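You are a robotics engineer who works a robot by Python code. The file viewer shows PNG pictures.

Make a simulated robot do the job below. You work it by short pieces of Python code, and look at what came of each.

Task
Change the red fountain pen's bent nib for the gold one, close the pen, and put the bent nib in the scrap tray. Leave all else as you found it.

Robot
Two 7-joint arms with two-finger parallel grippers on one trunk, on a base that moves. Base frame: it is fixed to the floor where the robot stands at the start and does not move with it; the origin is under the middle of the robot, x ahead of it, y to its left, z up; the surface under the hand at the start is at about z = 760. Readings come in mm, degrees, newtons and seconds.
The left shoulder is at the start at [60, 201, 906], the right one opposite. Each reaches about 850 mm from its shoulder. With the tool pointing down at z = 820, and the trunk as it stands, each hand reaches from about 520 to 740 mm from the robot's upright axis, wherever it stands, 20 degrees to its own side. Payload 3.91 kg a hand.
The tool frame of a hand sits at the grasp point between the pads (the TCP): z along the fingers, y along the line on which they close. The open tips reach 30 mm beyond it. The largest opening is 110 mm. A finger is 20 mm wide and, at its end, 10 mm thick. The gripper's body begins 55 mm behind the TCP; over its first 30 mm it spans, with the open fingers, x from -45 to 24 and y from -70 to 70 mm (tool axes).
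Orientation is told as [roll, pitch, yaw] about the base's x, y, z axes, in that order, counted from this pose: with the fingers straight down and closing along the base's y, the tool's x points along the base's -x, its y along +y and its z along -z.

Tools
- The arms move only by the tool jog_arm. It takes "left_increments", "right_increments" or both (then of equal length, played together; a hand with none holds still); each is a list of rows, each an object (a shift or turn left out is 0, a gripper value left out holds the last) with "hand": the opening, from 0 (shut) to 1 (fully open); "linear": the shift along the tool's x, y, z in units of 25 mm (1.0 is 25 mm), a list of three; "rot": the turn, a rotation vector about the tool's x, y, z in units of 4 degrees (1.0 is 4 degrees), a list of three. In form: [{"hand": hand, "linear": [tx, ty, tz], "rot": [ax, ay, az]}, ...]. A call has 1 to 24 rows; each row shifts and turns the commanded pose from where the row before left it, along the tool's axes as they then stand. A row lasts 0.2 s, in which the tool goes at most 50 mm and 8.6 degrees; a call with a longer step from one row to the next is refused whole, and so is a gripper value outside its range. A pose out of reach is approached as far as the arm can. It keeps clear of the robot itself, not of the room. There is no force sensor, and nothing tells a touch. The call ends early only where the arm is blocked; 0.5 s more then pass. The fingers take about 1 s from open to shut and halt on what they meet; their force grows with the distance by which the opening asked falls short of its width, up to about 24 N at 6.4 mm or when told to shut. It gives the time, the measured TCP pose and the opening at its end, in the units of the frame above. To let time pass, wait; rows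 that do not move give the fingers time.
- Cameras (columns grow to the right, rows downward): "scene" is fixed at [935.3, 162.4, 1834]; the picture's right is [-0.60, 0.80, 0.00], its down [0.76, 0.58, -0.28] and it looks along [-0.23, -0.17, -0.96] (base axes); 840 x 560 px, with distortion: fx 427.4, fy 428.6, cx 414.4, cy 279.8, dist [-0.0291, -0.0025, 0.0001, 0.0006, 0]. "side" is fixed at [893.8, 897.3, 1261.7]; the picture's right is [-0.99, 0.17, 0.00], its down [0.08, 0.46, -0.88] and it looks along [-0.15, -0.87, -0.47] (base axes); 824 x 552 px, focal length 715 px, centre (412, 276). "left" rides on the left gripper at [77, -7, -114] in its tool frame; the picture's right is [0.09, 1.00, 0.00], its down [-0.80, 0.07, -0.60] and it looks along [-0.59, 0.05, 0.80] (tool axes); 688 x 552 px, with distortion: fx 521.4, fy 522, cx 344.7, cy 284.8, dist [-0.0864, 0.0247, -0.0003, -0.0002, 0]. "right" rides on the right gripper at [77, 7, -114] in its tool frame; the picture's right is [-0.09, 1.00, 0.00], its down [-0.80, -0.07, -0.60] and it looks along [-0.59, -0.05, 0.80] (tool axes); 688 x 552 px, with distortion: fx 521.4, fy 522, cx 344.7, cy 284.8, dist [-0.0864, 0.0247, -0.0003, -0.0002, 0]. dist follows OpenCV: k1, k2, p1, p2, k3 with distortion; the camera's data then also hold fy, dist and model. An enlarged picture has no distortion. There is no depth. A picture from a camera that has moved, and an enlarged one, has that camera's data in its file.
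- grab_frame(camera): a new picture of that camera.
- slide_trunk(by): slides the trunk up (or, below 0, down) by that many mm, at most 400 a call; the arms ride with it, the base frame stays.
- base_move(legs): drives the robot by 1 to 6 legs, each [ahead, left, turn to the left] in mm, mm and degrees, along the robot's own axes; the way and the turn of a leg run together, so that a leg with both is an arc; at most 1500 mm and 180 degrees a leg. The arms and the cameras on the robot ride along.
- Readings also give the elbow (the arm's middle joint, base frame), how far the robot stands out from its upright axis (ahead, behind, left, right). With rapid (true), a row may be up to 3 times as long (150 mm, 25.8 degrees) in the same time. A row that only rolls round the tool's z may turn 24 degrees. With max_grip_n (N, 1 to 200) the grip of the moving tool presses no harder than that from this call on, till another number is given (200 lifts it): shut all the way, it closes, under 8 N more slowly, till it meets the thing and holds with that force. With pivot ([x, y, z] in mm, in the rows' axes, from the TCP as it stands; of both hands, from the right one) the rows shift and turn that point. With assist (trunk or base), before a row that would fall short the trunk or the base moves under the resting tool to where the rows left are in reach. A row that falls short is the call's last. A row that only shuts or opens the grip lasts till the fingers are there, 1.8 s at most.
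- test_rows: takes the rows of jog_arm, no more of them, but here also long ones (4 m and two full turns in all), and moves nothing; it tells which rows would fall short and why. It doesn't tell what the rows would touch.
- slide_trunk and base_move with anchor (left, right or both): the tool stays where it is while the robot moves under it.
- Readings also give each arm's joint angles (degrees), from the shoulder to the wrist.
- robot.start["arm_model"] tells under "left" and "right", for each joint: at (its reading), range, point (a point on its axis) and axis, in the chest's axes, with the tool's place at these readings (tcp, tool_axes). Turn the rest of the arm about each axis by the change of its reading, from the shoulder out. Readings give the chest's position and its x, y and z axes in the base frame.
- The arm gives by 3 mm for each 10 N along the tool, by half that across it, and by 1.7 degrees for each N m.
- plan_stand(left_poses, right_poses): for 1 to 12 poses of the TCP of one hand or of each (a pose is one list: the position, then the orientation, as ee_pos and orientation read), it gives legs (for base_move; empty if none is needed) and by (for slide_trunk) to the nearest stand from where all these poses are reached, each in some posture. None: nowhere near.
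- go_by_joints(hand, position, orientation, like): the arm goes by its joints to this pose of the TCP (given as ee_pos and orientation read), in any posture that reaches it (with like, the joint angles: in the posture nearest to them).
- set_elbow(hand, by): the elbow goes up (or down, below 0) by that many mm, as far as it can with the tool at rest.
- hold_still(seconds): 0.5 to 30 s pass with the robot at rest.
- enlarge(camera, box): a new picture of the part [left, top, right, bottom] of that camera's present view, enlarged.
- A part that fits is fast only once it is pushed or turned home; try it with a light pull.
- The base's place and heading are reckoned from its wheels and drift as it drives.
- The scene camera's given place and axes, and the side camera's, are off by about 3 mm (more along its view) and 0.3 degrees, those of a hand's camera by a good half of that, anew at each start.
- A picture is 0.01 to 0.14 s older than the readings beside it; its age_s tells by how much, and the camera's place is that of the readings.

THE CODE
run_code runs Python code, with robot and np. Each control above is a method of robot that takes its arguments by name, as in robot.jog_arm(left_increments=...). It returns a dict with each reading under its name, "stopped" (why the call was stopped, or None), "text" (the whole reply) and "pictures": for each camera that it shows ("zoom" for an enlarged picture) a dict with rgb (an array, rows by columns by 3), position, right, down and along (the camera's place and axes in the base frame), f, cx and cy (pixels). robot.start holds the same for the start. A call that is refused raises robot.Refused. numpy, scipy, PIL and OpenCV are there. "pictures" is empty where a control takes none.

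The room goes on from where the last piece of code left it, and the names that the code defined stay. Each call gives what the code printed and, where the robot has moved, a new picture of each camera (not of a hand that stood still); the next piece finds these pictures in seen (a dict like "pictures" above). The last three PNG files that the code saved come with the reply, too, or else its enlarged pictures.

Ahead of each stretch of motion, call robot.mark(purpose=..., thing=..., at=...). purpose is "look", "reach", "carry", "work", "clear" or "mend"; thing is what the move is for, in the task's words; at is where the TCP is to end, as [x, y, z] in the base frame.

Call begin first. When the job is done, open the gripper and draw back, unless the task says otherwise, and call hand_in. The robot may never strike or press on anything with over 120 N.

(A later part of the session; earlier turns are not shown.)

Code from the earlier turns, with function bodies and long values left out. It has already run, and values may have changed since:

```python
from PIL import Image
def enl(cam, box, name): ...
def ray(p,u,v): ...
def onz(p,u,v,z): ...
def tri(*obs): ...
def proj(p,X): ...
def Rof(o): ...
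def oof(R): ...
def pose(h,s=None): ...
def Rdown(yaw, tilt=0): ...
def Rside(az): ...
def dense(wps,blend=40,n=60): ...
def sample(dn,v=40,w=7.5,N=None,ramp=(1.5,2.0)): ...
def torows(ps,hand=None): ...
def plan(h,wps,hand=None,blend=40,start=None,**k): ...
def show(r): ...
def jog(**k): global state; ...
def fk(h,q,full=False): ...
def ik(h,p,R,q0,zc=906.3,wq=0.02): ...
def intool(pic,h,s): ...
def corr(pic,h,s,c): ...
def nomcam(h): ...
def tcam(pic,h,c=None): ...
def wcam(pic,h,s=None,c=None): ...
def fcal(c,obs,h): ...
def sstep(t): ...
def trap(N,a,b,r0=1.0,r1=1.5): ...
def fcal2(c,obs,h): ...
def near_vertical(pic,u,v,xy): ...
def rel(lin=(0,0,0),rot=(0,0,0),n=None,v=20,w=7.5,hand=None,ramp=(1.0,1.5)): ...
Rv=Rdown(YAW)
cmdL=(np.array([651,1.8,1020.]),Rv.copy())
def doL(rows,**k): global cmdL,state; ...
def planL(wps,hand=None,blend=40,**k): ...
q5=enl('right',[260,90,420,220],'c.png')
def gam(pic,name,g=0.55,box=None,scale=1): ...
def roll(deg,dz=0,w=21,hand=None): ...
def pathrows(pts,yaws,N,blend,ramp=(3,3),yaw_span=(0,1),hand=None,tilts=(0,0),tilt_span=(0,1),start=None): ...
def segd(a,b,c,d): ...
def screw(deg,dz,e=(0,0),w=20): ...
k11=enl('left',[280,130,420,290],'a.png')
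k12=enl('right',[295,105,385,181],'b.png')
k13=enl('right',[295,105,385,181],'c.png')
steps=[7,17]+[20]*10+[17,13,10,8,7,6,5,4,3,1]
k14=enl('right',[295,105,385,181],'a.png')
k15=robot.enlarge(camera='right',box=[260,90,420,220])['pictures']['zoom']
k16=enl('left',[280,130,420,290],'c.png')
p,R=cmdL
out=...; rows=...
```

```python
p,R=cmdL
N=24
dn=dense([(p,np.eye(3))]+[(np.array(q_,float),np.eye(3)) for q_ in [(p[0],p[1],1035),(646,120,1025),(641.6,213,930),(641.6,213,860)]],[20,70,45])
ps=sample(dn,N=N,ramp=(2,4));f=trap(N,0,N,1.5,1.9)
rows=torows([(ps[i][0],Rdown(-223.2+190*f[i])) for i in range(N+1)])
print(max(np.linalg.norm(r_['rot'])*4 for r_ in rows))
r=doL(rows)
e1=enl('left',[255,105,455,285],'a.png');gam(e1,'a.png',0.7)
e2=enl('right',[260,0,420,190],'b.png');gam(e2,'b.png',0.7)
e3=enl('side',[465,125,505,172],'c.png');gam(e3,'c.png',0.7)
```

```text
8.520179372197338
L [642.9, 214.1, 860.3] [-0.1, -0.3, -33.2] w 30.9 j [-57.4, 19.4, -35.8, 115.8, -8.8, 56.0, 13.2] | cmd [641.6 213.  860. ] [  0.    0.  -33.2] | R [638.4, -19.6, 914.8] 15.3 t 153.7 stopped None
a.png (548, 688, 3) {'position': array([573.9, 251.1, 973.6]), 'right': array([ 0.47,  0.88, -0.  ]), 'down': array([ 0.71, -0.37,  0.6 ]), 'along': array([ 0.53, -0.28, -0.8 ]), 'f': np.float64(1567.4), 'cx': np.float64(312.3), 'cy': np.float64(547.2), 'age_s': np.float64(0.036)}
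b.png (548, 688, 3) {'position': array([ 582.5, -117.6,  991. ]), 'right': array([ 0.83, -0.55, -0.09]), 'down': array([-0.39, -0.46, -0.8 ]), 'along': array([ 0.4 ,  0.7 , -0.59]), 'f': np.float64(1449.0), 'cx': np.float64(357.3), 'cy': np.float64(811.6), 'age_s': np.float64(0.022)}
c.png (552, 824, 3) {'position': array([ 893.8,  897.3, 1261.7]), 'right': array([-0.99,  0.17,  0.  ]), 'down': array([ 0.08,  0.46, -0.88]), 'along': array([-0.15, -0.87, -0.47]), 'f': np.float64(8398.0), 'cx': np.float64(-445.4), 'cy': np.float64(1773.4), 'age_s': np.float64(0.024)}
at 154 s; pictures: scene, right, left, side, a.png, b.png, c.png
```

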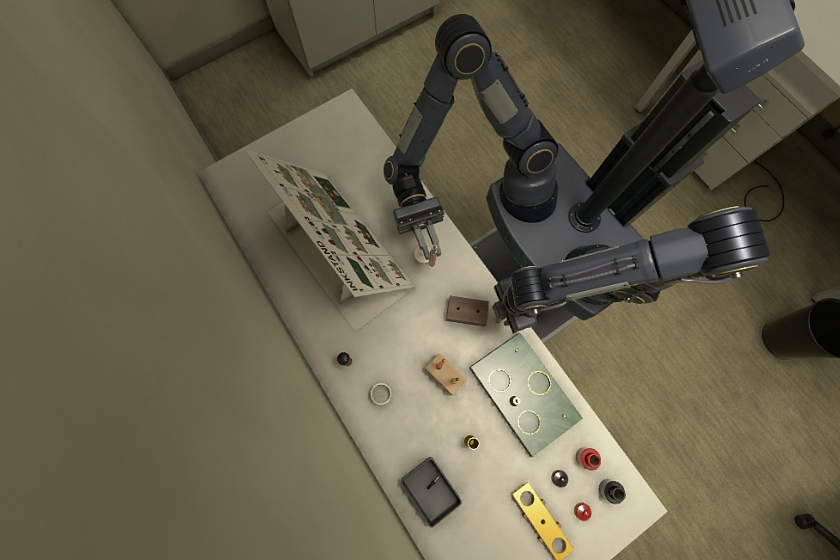

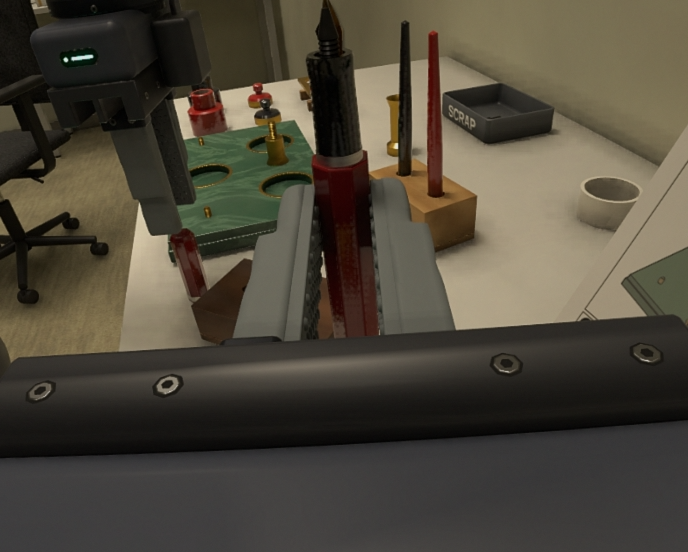

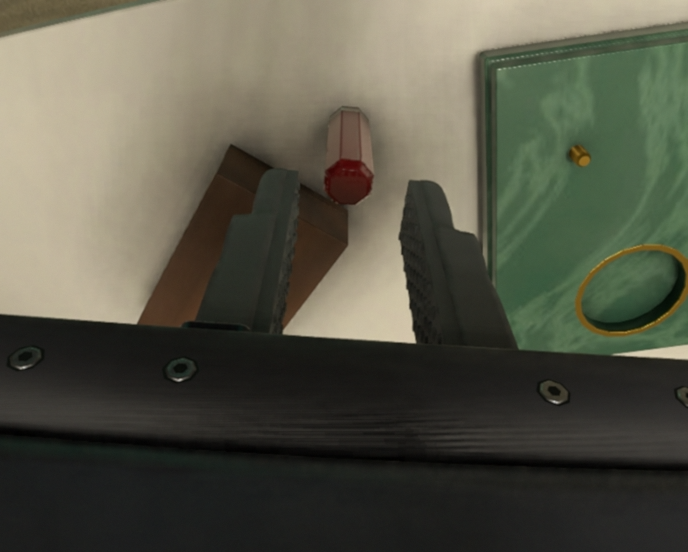

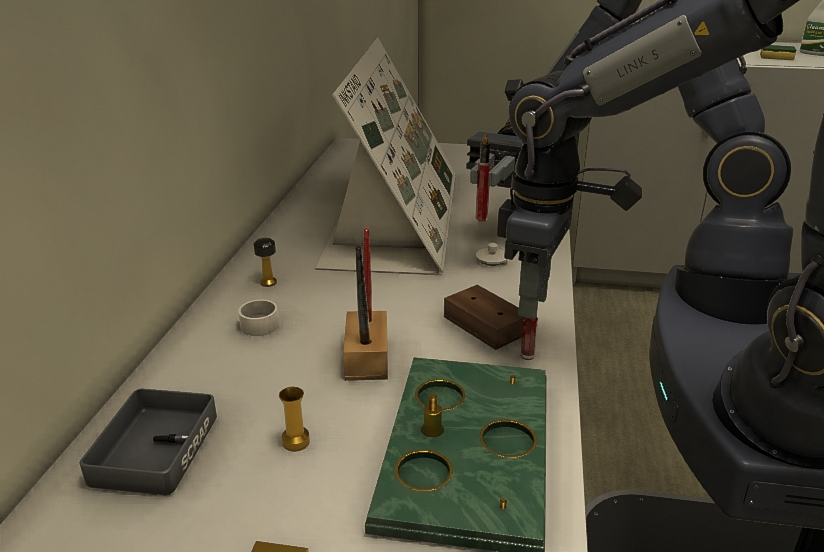

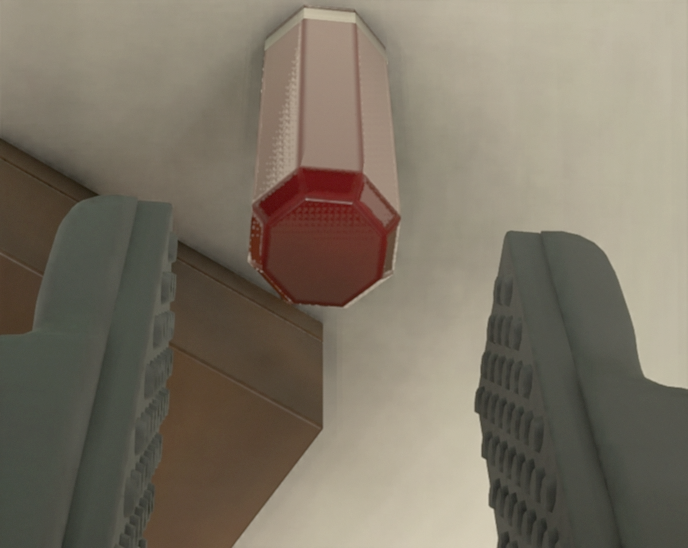

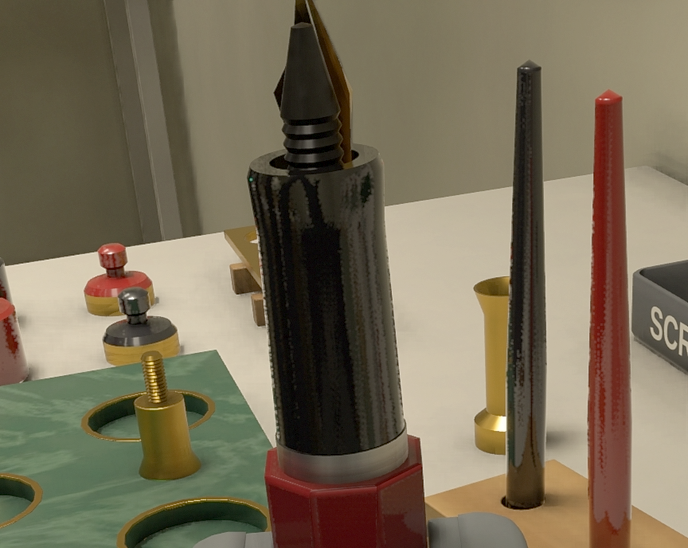

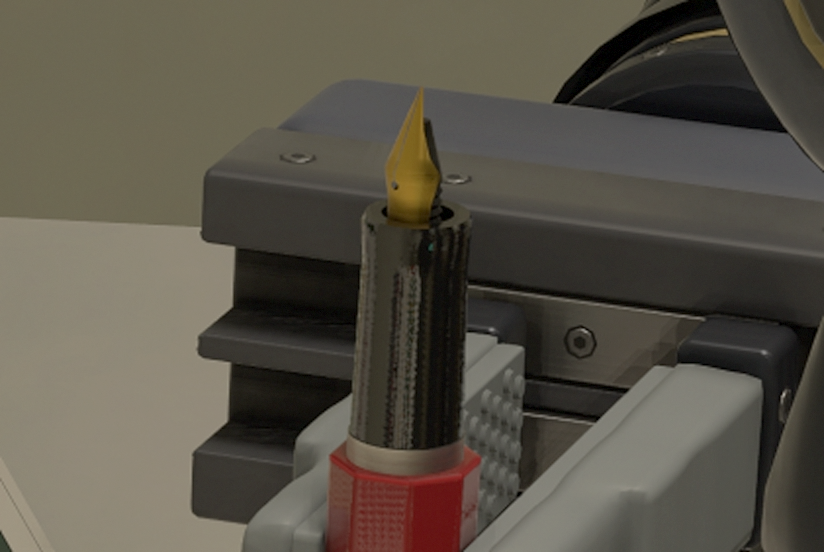

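```python
a=onz(tcam(e1,'left'),324,252,43.6);print(a,onz(tcam(e1,'left'),330,9,99))
p,R=cmdL
r=doL(planL([(p+R@[a[0],a[1],12],R),(p+R@[a[0],a[1],38.2],R)],blend=6,v=14))
e4=enl('left',[255,125,455,345],'a.png');gam(e4,'a.png',0.7)
```

```text
[-0.64 -0.68 43.6 ] [ 8.07 -0.38 99.  ]
L [643.0, 211.8, 821.8] [-0.1, -0.2, -33.2] w 30.9 j [-53.9, 24.1, -34.6, 118.8, -7.1, 48.3, 11.2] | cmd [641.8 212.1 821.8] [  0.    0.  -33.2] | R [638.5, -19.7, 914.7] 15.3 t 155.0 stopped None
a.png (548, 688, 3) {'position': array([574.7, 249.8, 935.8]), 'right': array([ 0.47,  0.88, -0.  ]), 'down': array([ 0.71, -0.38,  0.59]), 'along': array([ 0.52, -0.28, -0.8 ]), 'f': np.float64(1287.4), 'cx': np.float64(318.0), 'cy': np.float64(398.5), 'age_s': np.float64(0.034)}
at 155 s; pictures: scene, left, side, a.png
```

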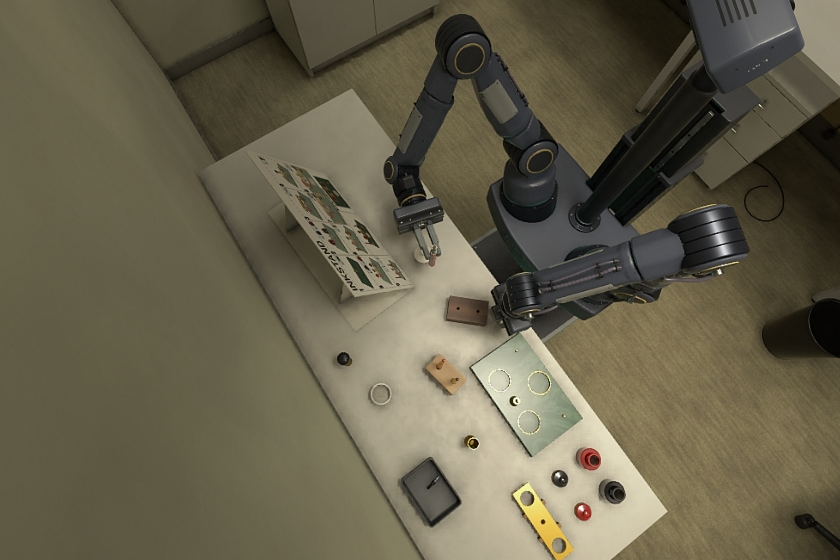

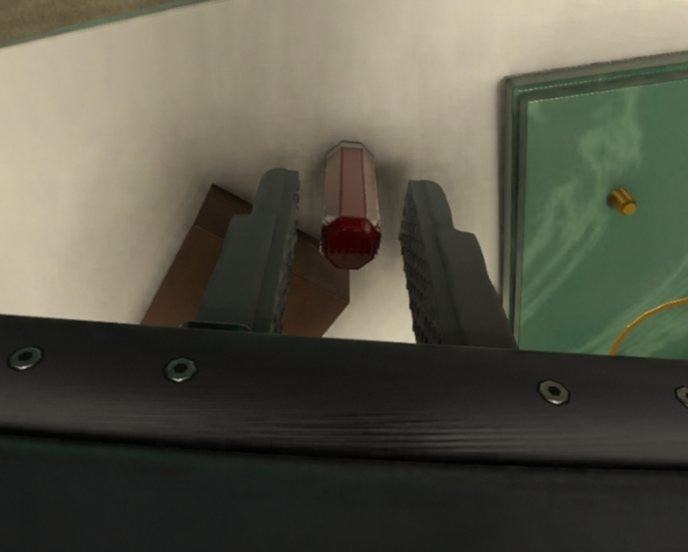

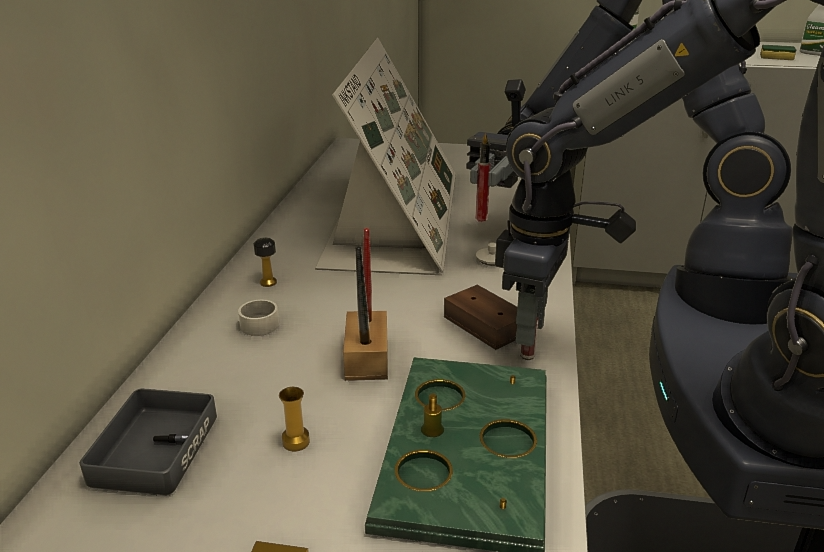

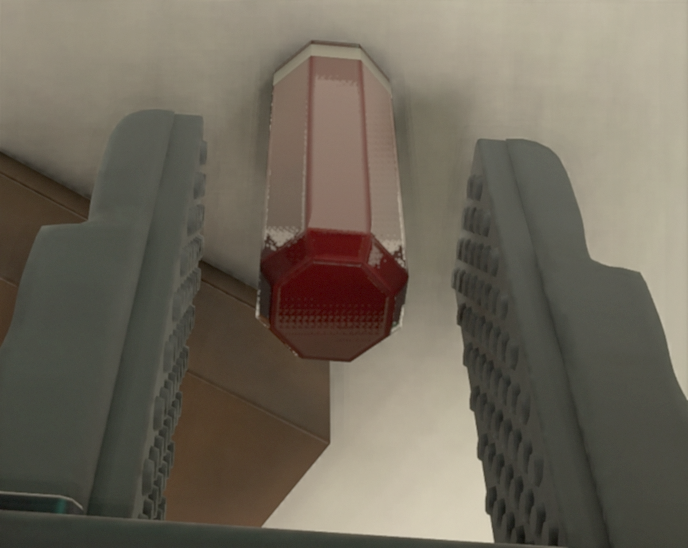

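```python
r=doL([dict(hand=0.0)])
robot.mark(purpose="carry",thing="pen's cap, onto the pen",at=[652,0,996])
p,R=cmdL
rows=planL([((p[0],p[1],910),Rv),((647,90,1062),Rv),((652,-0.2,1060),Rv),((652,-0.2,1044.5),Rv)],blend=[50,55,10],v=32,ramp=(3,3.5))
print(len(rows))
r=doL(rows)
f1=enl('left',[290,90,410,280],'a.png');gam(f1,'a.png',0.7)
f2=enl('side',[460,108,510,168],'b.png');gam(f2,'b.png',0.7)
```

```text
L [643.1, 211.9, 822.3] [-0.1, -0.2, -33.2] w 15.6 j [-54.0, 24.0, -34.6, 118.7, -7.1, 48.5, 11.2] | cmd [641.8 212.1 821.8] [  0.    0.  -33.2] | R [638.4, -19.7, 914.7] 15.3 t 155.8 stopped None
15
L [652.8, 2.7, 1044.6] [-0.1, -0.2, -33.3] w 15.6 j [-60.0, 45.3, -29.0, 51.7, 4.2, 99.1, 22.0] | cmd [ 652.    -0.2 1044.5] [  0.    0.  -33.2] | R [638.3, -20.0, 914.7] 15.3 t 159.2 stopped None
a.png (548, 688, 3) {'position': array([ 583.1,   38. , 1157.7]), 'right': array([ 0.47,  0.88, -0.  ]), 'down': array([ 0.71, -0.38,  0.6 ]), 'along': array([ 0.53, -0.28, -0.8 ]), 'f': np.float64(1484.9), 'cx': np.float64(328.6), 'cy': np.float64(561.3), 'age_s': np.float64(0.025)}
b.png (552, 824, 3) {'position': array([ 893.8,  897.3, 1261.7]), 'right': array([-0.99,  0.17,  0.  ]), 'down': array([ 0.08,  0.46, -0.88]), 'along': array([-0.15, -0.87, -0.47]), 'f': np.float64(6578.4), 'cx': np.float64(-259.6), 'cy': np.float64(1545.6), 'age_s': np.float64(0.046)}
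at 159 s; pictures: scene, right, left, side, a.png, b.png
```

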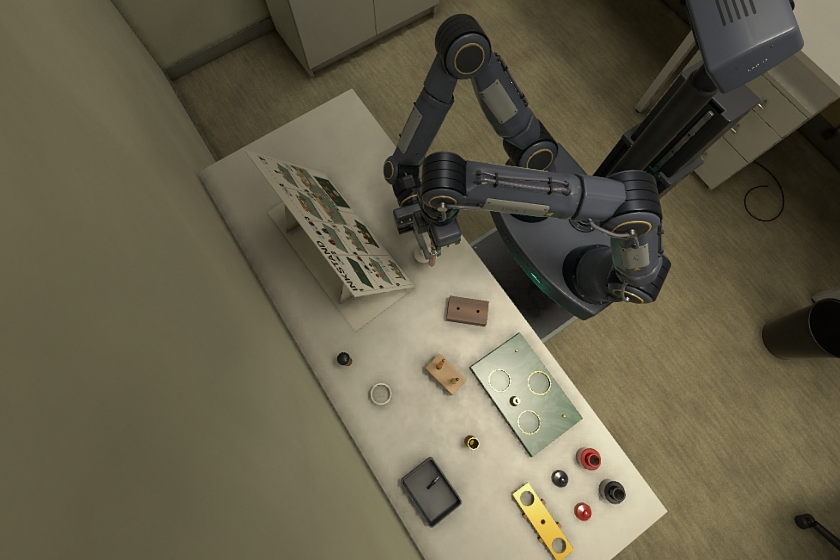

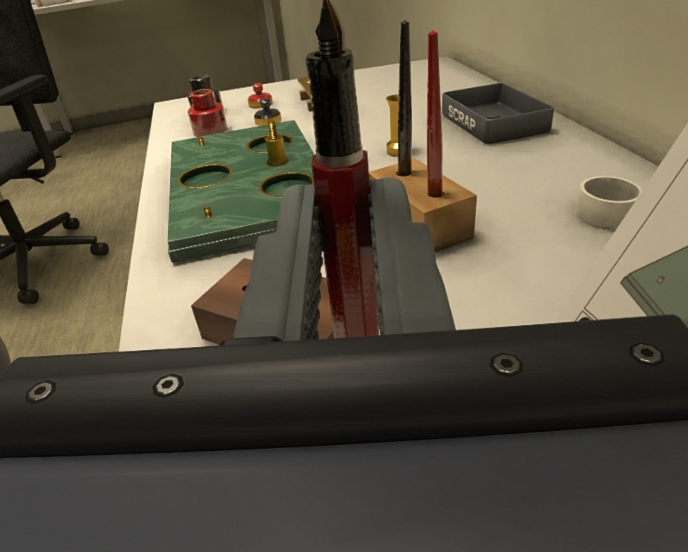

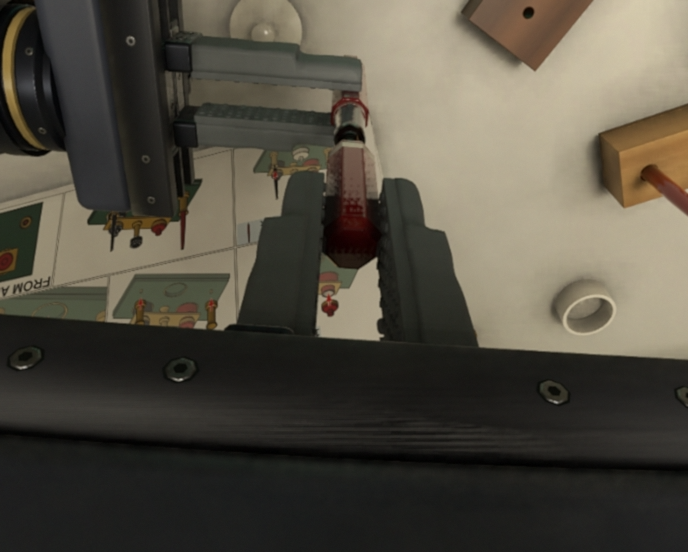

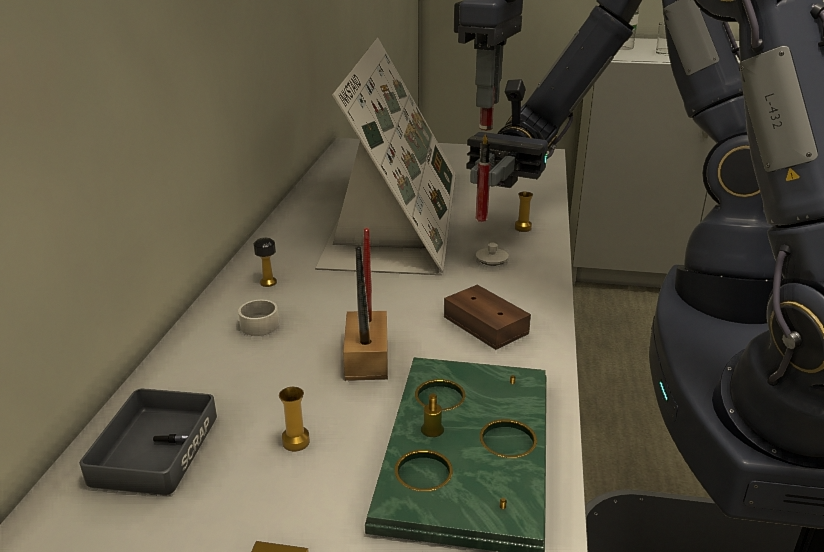

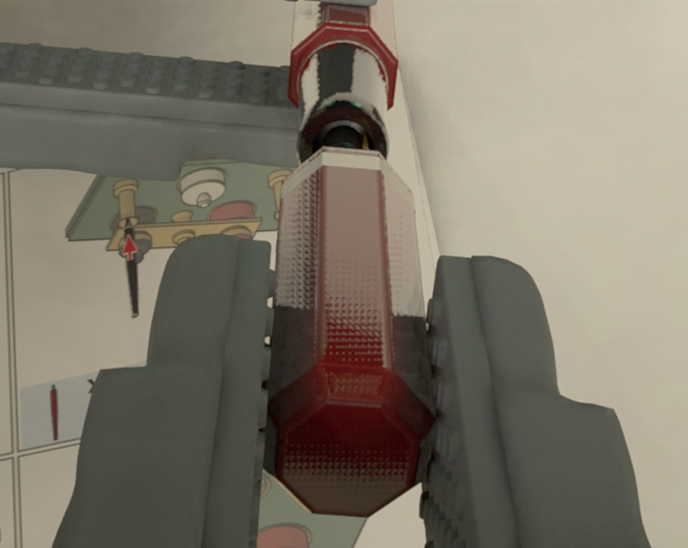

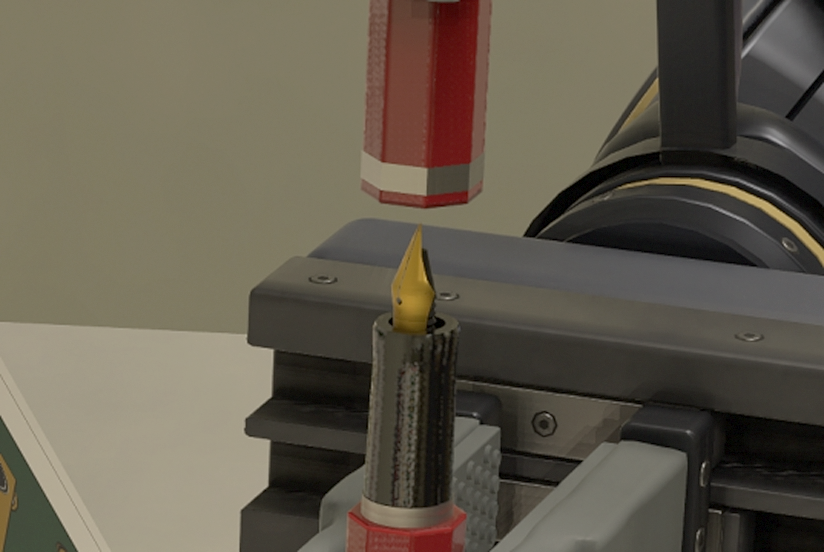

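```python
T=tcam(f1,'left')
cp=(onz(T,322,146,61)+onz(T,381,150,61))/2;sc=(onz(T,298,142,81)+onz(T,389,148,81))/2;br=(onz(T,325,23,109.3)+onz(T,367,26,109.3))/2
print('cap front',cp,'section',sc,'barrel front',br)
dy=(sc[1]+br[1])/2-cp[1];print(dy)
r=doL([dict(linear=[0,dy/25,1.5/25])]+rel((0,0,15),n=5))
f3=enl('right',[275,0,395,96],'a.png');gam(f3,'a.png',0.7)
f4=enl('left',[300,95,400,175],'b.png');gam(f4,'b.png',0.7)
```

```text
cap front [ 8.6  0.  61. ] section [ 1.31 -0.14 81.  ] barrel front [  8.73  -0.26 109.3 ]
-0.2001417436901045
L [653.0, 0.8, 1027.8] [-0.1, -0.1, -33.2] w 15.6 j [-60.2, 45.1, -28.8, 55.1, 4.0, 95.9, 22.1] | cmd [ 651.9   -0.4 1028. ] [  0.    0.  -33.2] | R [638.3, -20.0, 914.7] 15.3 t 160.8 stopped None
a.png (548, 688, 3) {'position': array([ 582.4, -118.1,  990.8]), 'right': array([ 0.83, -0.55, -0.09]), 'down': array([-0.38, -0.46, -0.8 ]), 'along': array([ 0.4 ,  0.7 , -0.59]), 'f': np.float64(2819.9), 'cx': np.float64(397.7), 'cy': np.float64(1578.6), 'age_s': np.float64(0.042)}
b.png (548, 688, 3) {'position': array([ 584.4,   37.2, 1141.9]), 'right': array([ 0.47,  0.88, -0.  ]), 'down': array([ 0.71, -0.38,  0.6 ]), 'along': array([ 0.52, -0.28, -0.8 ]), 'f': np.float64(3494.5), 'cx': np.float64(307.6), 'cy': np.float64(1285.7), 'age_s': np.float64(0.022)}
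at 161 s; pictures: scene, left, side, a.png, b.png
```

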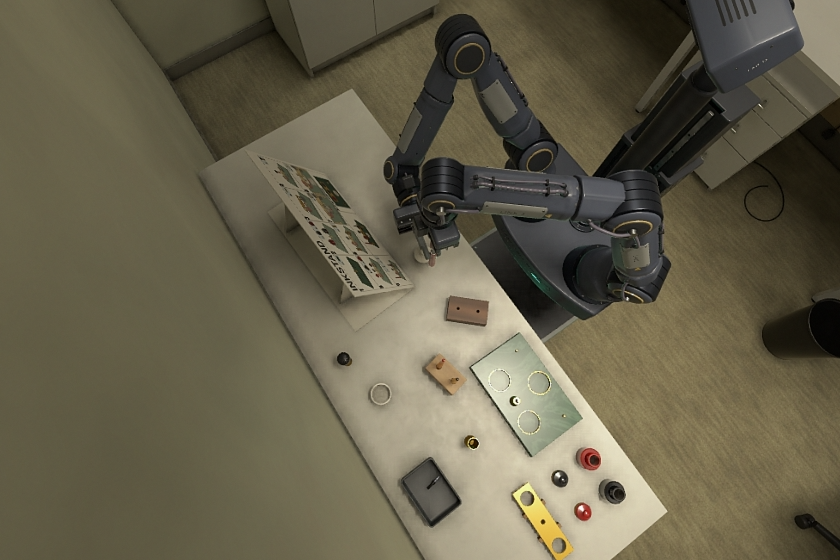

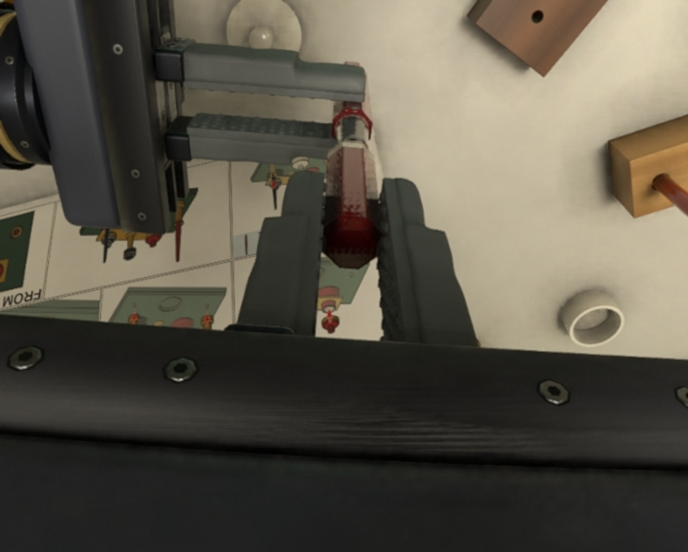

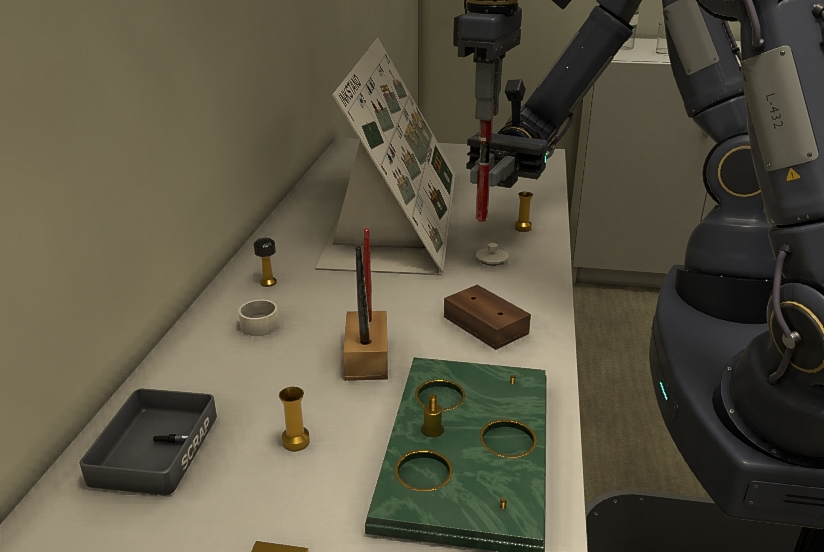

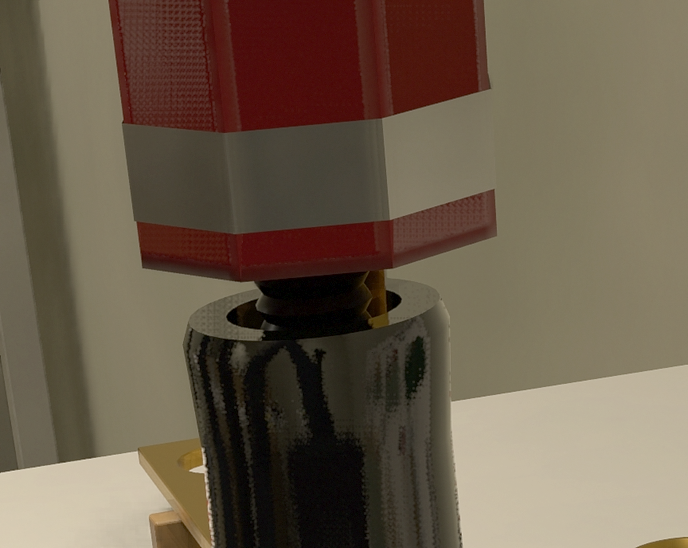

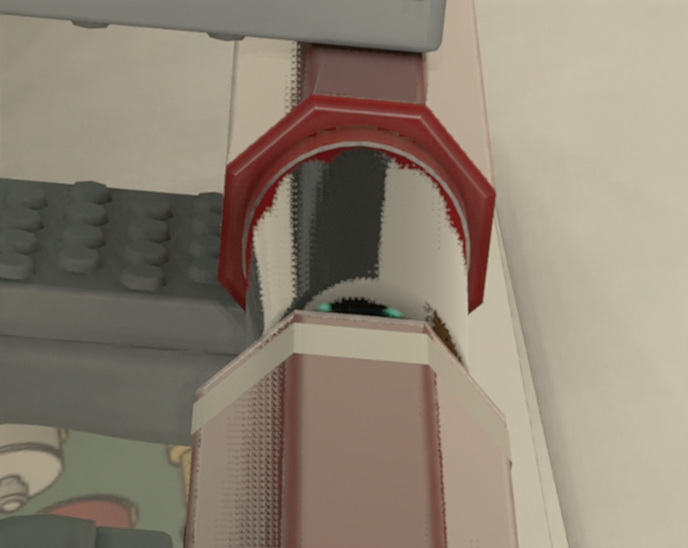

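```python
T=tcam(f3,'right')
cp=(onz(T,141,267,21.2)+onz(T,497,236,21.2))/2;sc=(onz(T,190,322,24.5)+onz(T,440,297,24.5))/2;print(cp,sc)
T=tcam(f4,'left')
cl=(onz(T,296,310,61)+onz(T,427,320,61))/2;br=(onz(T,314,96,92.5)+onz(T,424,104,92.5))/2;print(cl,br)
```

```text
[51.87  0.66 21.2 ] [48.75  0.09 24.5 ]
[ 8.5   0.01 61.  ] [ 9.4   0.73 92.5 ]
at 161 s; pictures: none, as the robot has not moved
```

```python
robot.mark(purpose="work",thing="push the cap home to close the pen",at=[652,0.3,990])
r=doL([dict(linear=[0.4/25,0.55/25,0.7/25])]+rel((0,0,10),n=4))
f5=enl('right',[260,20,420,190],'a.png');gam(f5,'a.png',0.7)
```

```text
L [653.1, 0.8, 1018.3] [-0.1, -0.2, -33.2] w 15.6 j [-60.4, 44.9, -28.8, 57.4, 3.9, 93.8, 22.1] | cmd [ 651.9    0.3 1017.3] [  0.    0.  -33.2] | R [638.3, -20.2, 914.7] 15.3 t 162.1 stopped None
a.png (548, 688, 3) {'position': array([ 580.7, -117.3,  990.8]), 'right': array([ 0.83, -0.55, -0.09]), 'down': array([-0.39, -0.46, -0.8 ]), 'along': array([ 0.4 ,  0.7 , -0.59]), 'f': np.float64(1625.6), 'cx': np.float64(358.9), 'cy': np.float64(843.8), 'age_s': np.float64(0.039)}
at 162 s; pictures: scene, left, side, a.png
```

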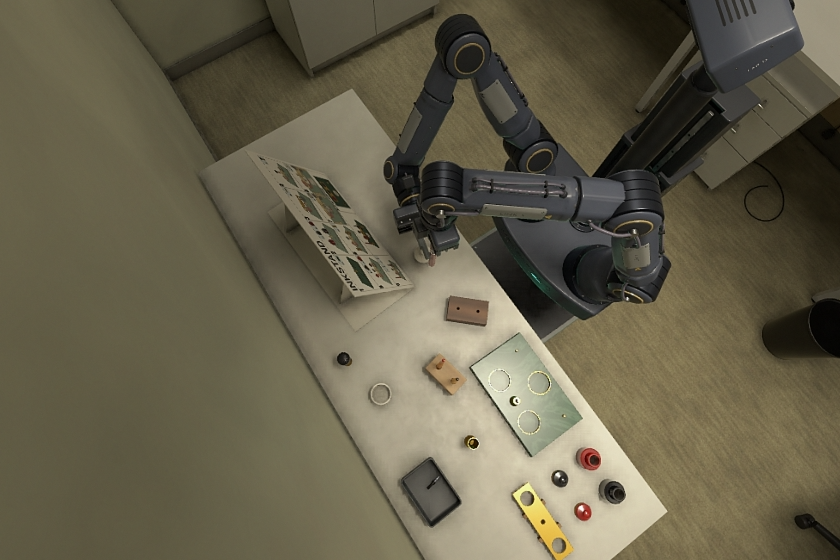

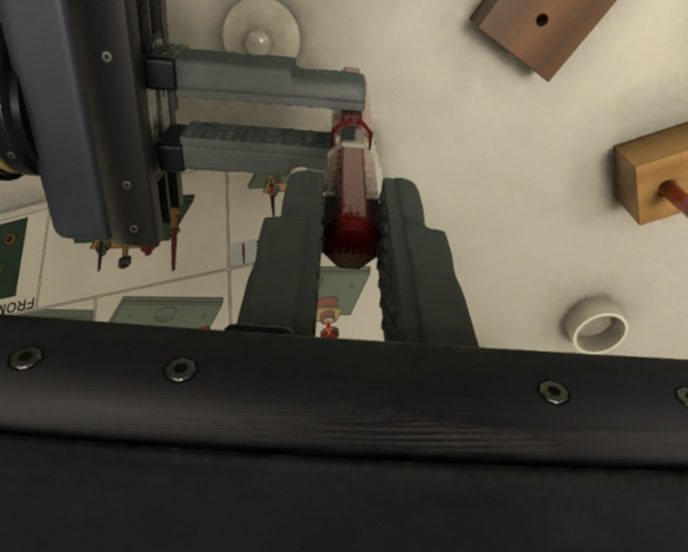

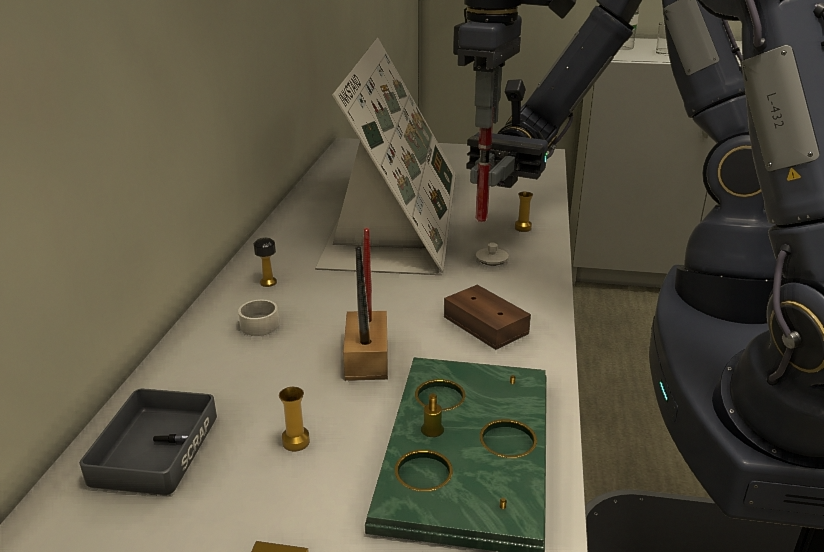

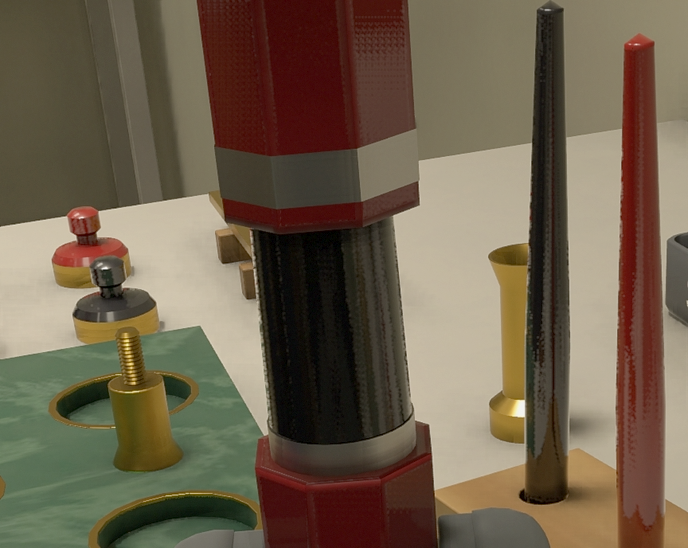

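```python
T=tcam(f5,'right');cp=(onz(T,225,220,21.2)+onz(T,419,205,21.2))/2;print(cp)
r=doL(rel((0,0,cp[0]-20.3+7.3),n=9,ramp=(1,5)))
f6=enl('right',[230,0,460,200],'a.png');gam(f6,'a.png',0.7)
f7=enl('right',[295,125,385,197],'b.png');gam(f7,'b.png',0.6)
```

```text
[41.75  0.32 21.2 ]
L [651.7, 2.0, 992.5] [-0.3, -0.2, -33.1] w 15.6 j [-60.5, 44.4, -28.5, 62.5, 3.8, 88.9, 22.0] | cmd [651.9   0.3 988.6] [  0.    0.  -33.2] | R [638.0, -19.8, 913.1] 15.3 t 164.1 stopped None
a.png (548, 688, 3) {'position': array([ 581.3, -118.4,  989.3]), 'right': array([ 0.83, -0.55, -0.09]), 'down': array([-0.39, -0.46, -0.8 ]), 'along': array([ 0.4 ,  0.69, -0.6 ]), 'f': np.float64(1375.3), 'cx': np.float64(342.9), 'cy': np.float64(771.7), 'age_s': np.float64(0.035)}
b.png (548, 688, 3) {'position': array([ 581.3, -118.4,  989.3]), 'right': array([ 0.83, -0.55, -0.09]), 'down': array([-0.39, -0.46, -0.8 ]), 'along': array([ 0.4 ,  0.69, -0.6 ]), 'f': np.float64(3911.9), 'cx': np.float64(379.6), 'cy': np.float64(1207.3), 'age_s': np.float64(0.035)}
at 164 s; pictures: scene, right, left, side, a.png, b.png
```

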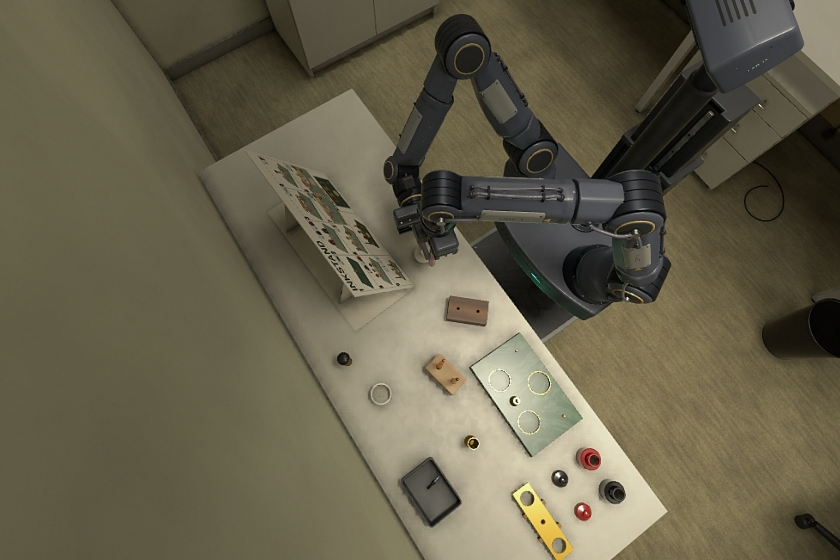

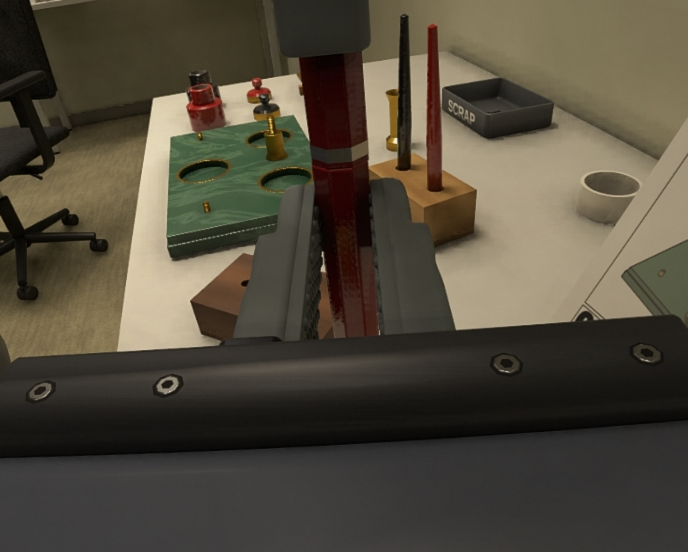

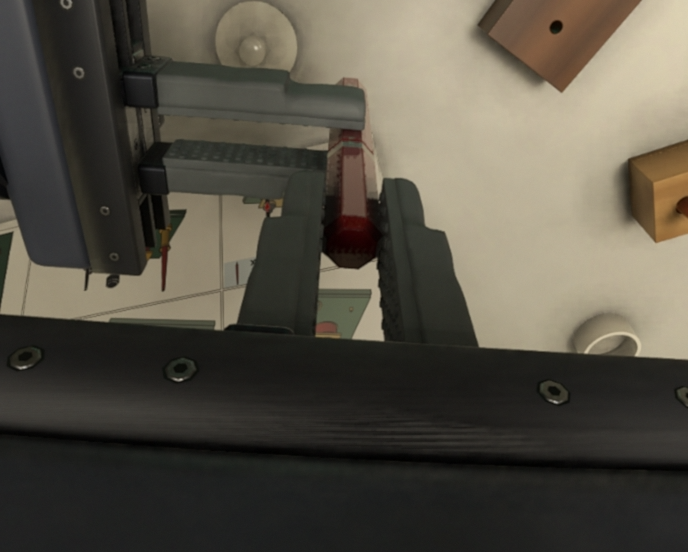

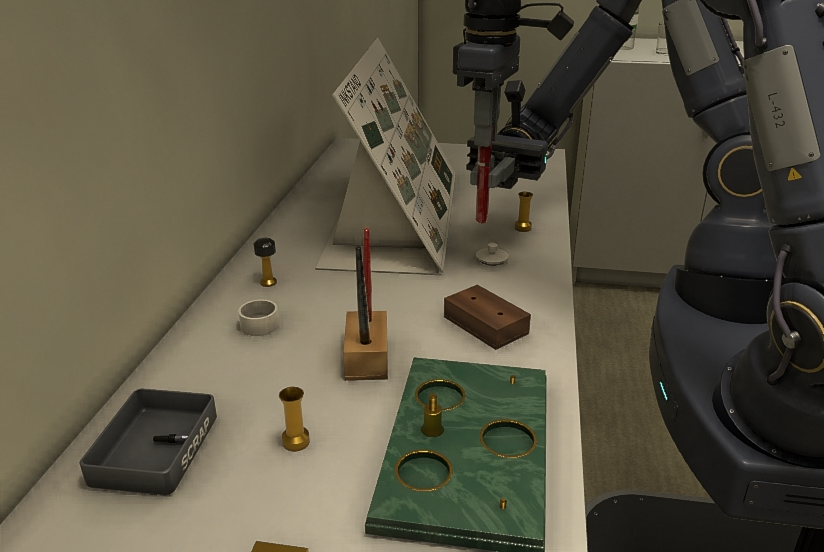

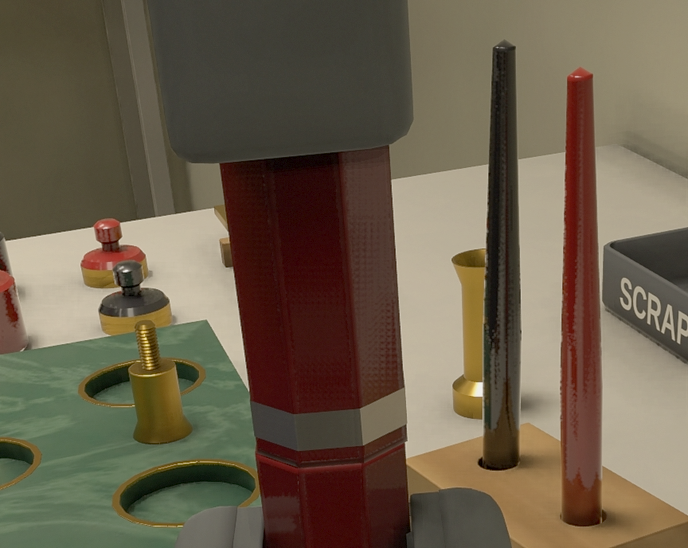

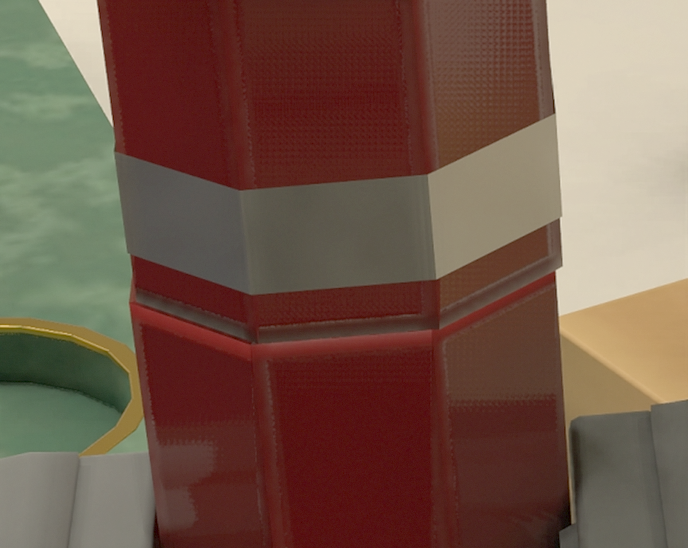

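```python
r=doL(rel((0,0,-8.6),n=4))
f8=enl('right',[230,0,460,200],'a.png');gam(f8,'a.png',0.7)
f9=enl('right',[295,125,385,197],'b.png');gam(f9,'b.png',0.6)
```

```text
L [653.1, 1.0, 998.2] [0.1, -0.1, -33.2] w 15.6 j [-60.5, 44.7, -28.5, 61.5, 3.6, 89.9, 22.1] | cmd [651.9   0.3 997.2] [  0.    0.  -33.2] | R [639.0, -19.6, 914.3] 15.3 t 165.3 stopped None
a.png (548, 688, 3) {'position': array([ 581.8, -117.2,  992. ]), 'right': array([ 0.83, -0.55, -0.09]), 'down': array([-0.39, -0.46, -0.8 ]), 'along': array([ 0.4 ,  0.7 , -0.59]), 'f': np.float64(1375.3), 'cx': np.float64(342.9), 'cy': np.float64(771.7), 'age_s': np.float64(0.033)}
b.png (548, 688, 3) {'position': array([ 581.8, -117.2,  992. ]), 'right': array([ 0.83, -0.55, -0.09]), 'down': array([-0.39, -0.46, -0.8 ]), 'along': array([ 0.4 ,  0.7 , -0.59]), 'f': np.float64(3911.9), 'cx': np.float64(379.6), 'cy': np.float64(1207.3), 'age_s': np.float64(0.033)}
at 165 s; pictures: scene, right, left, side, a.png, b.png
```

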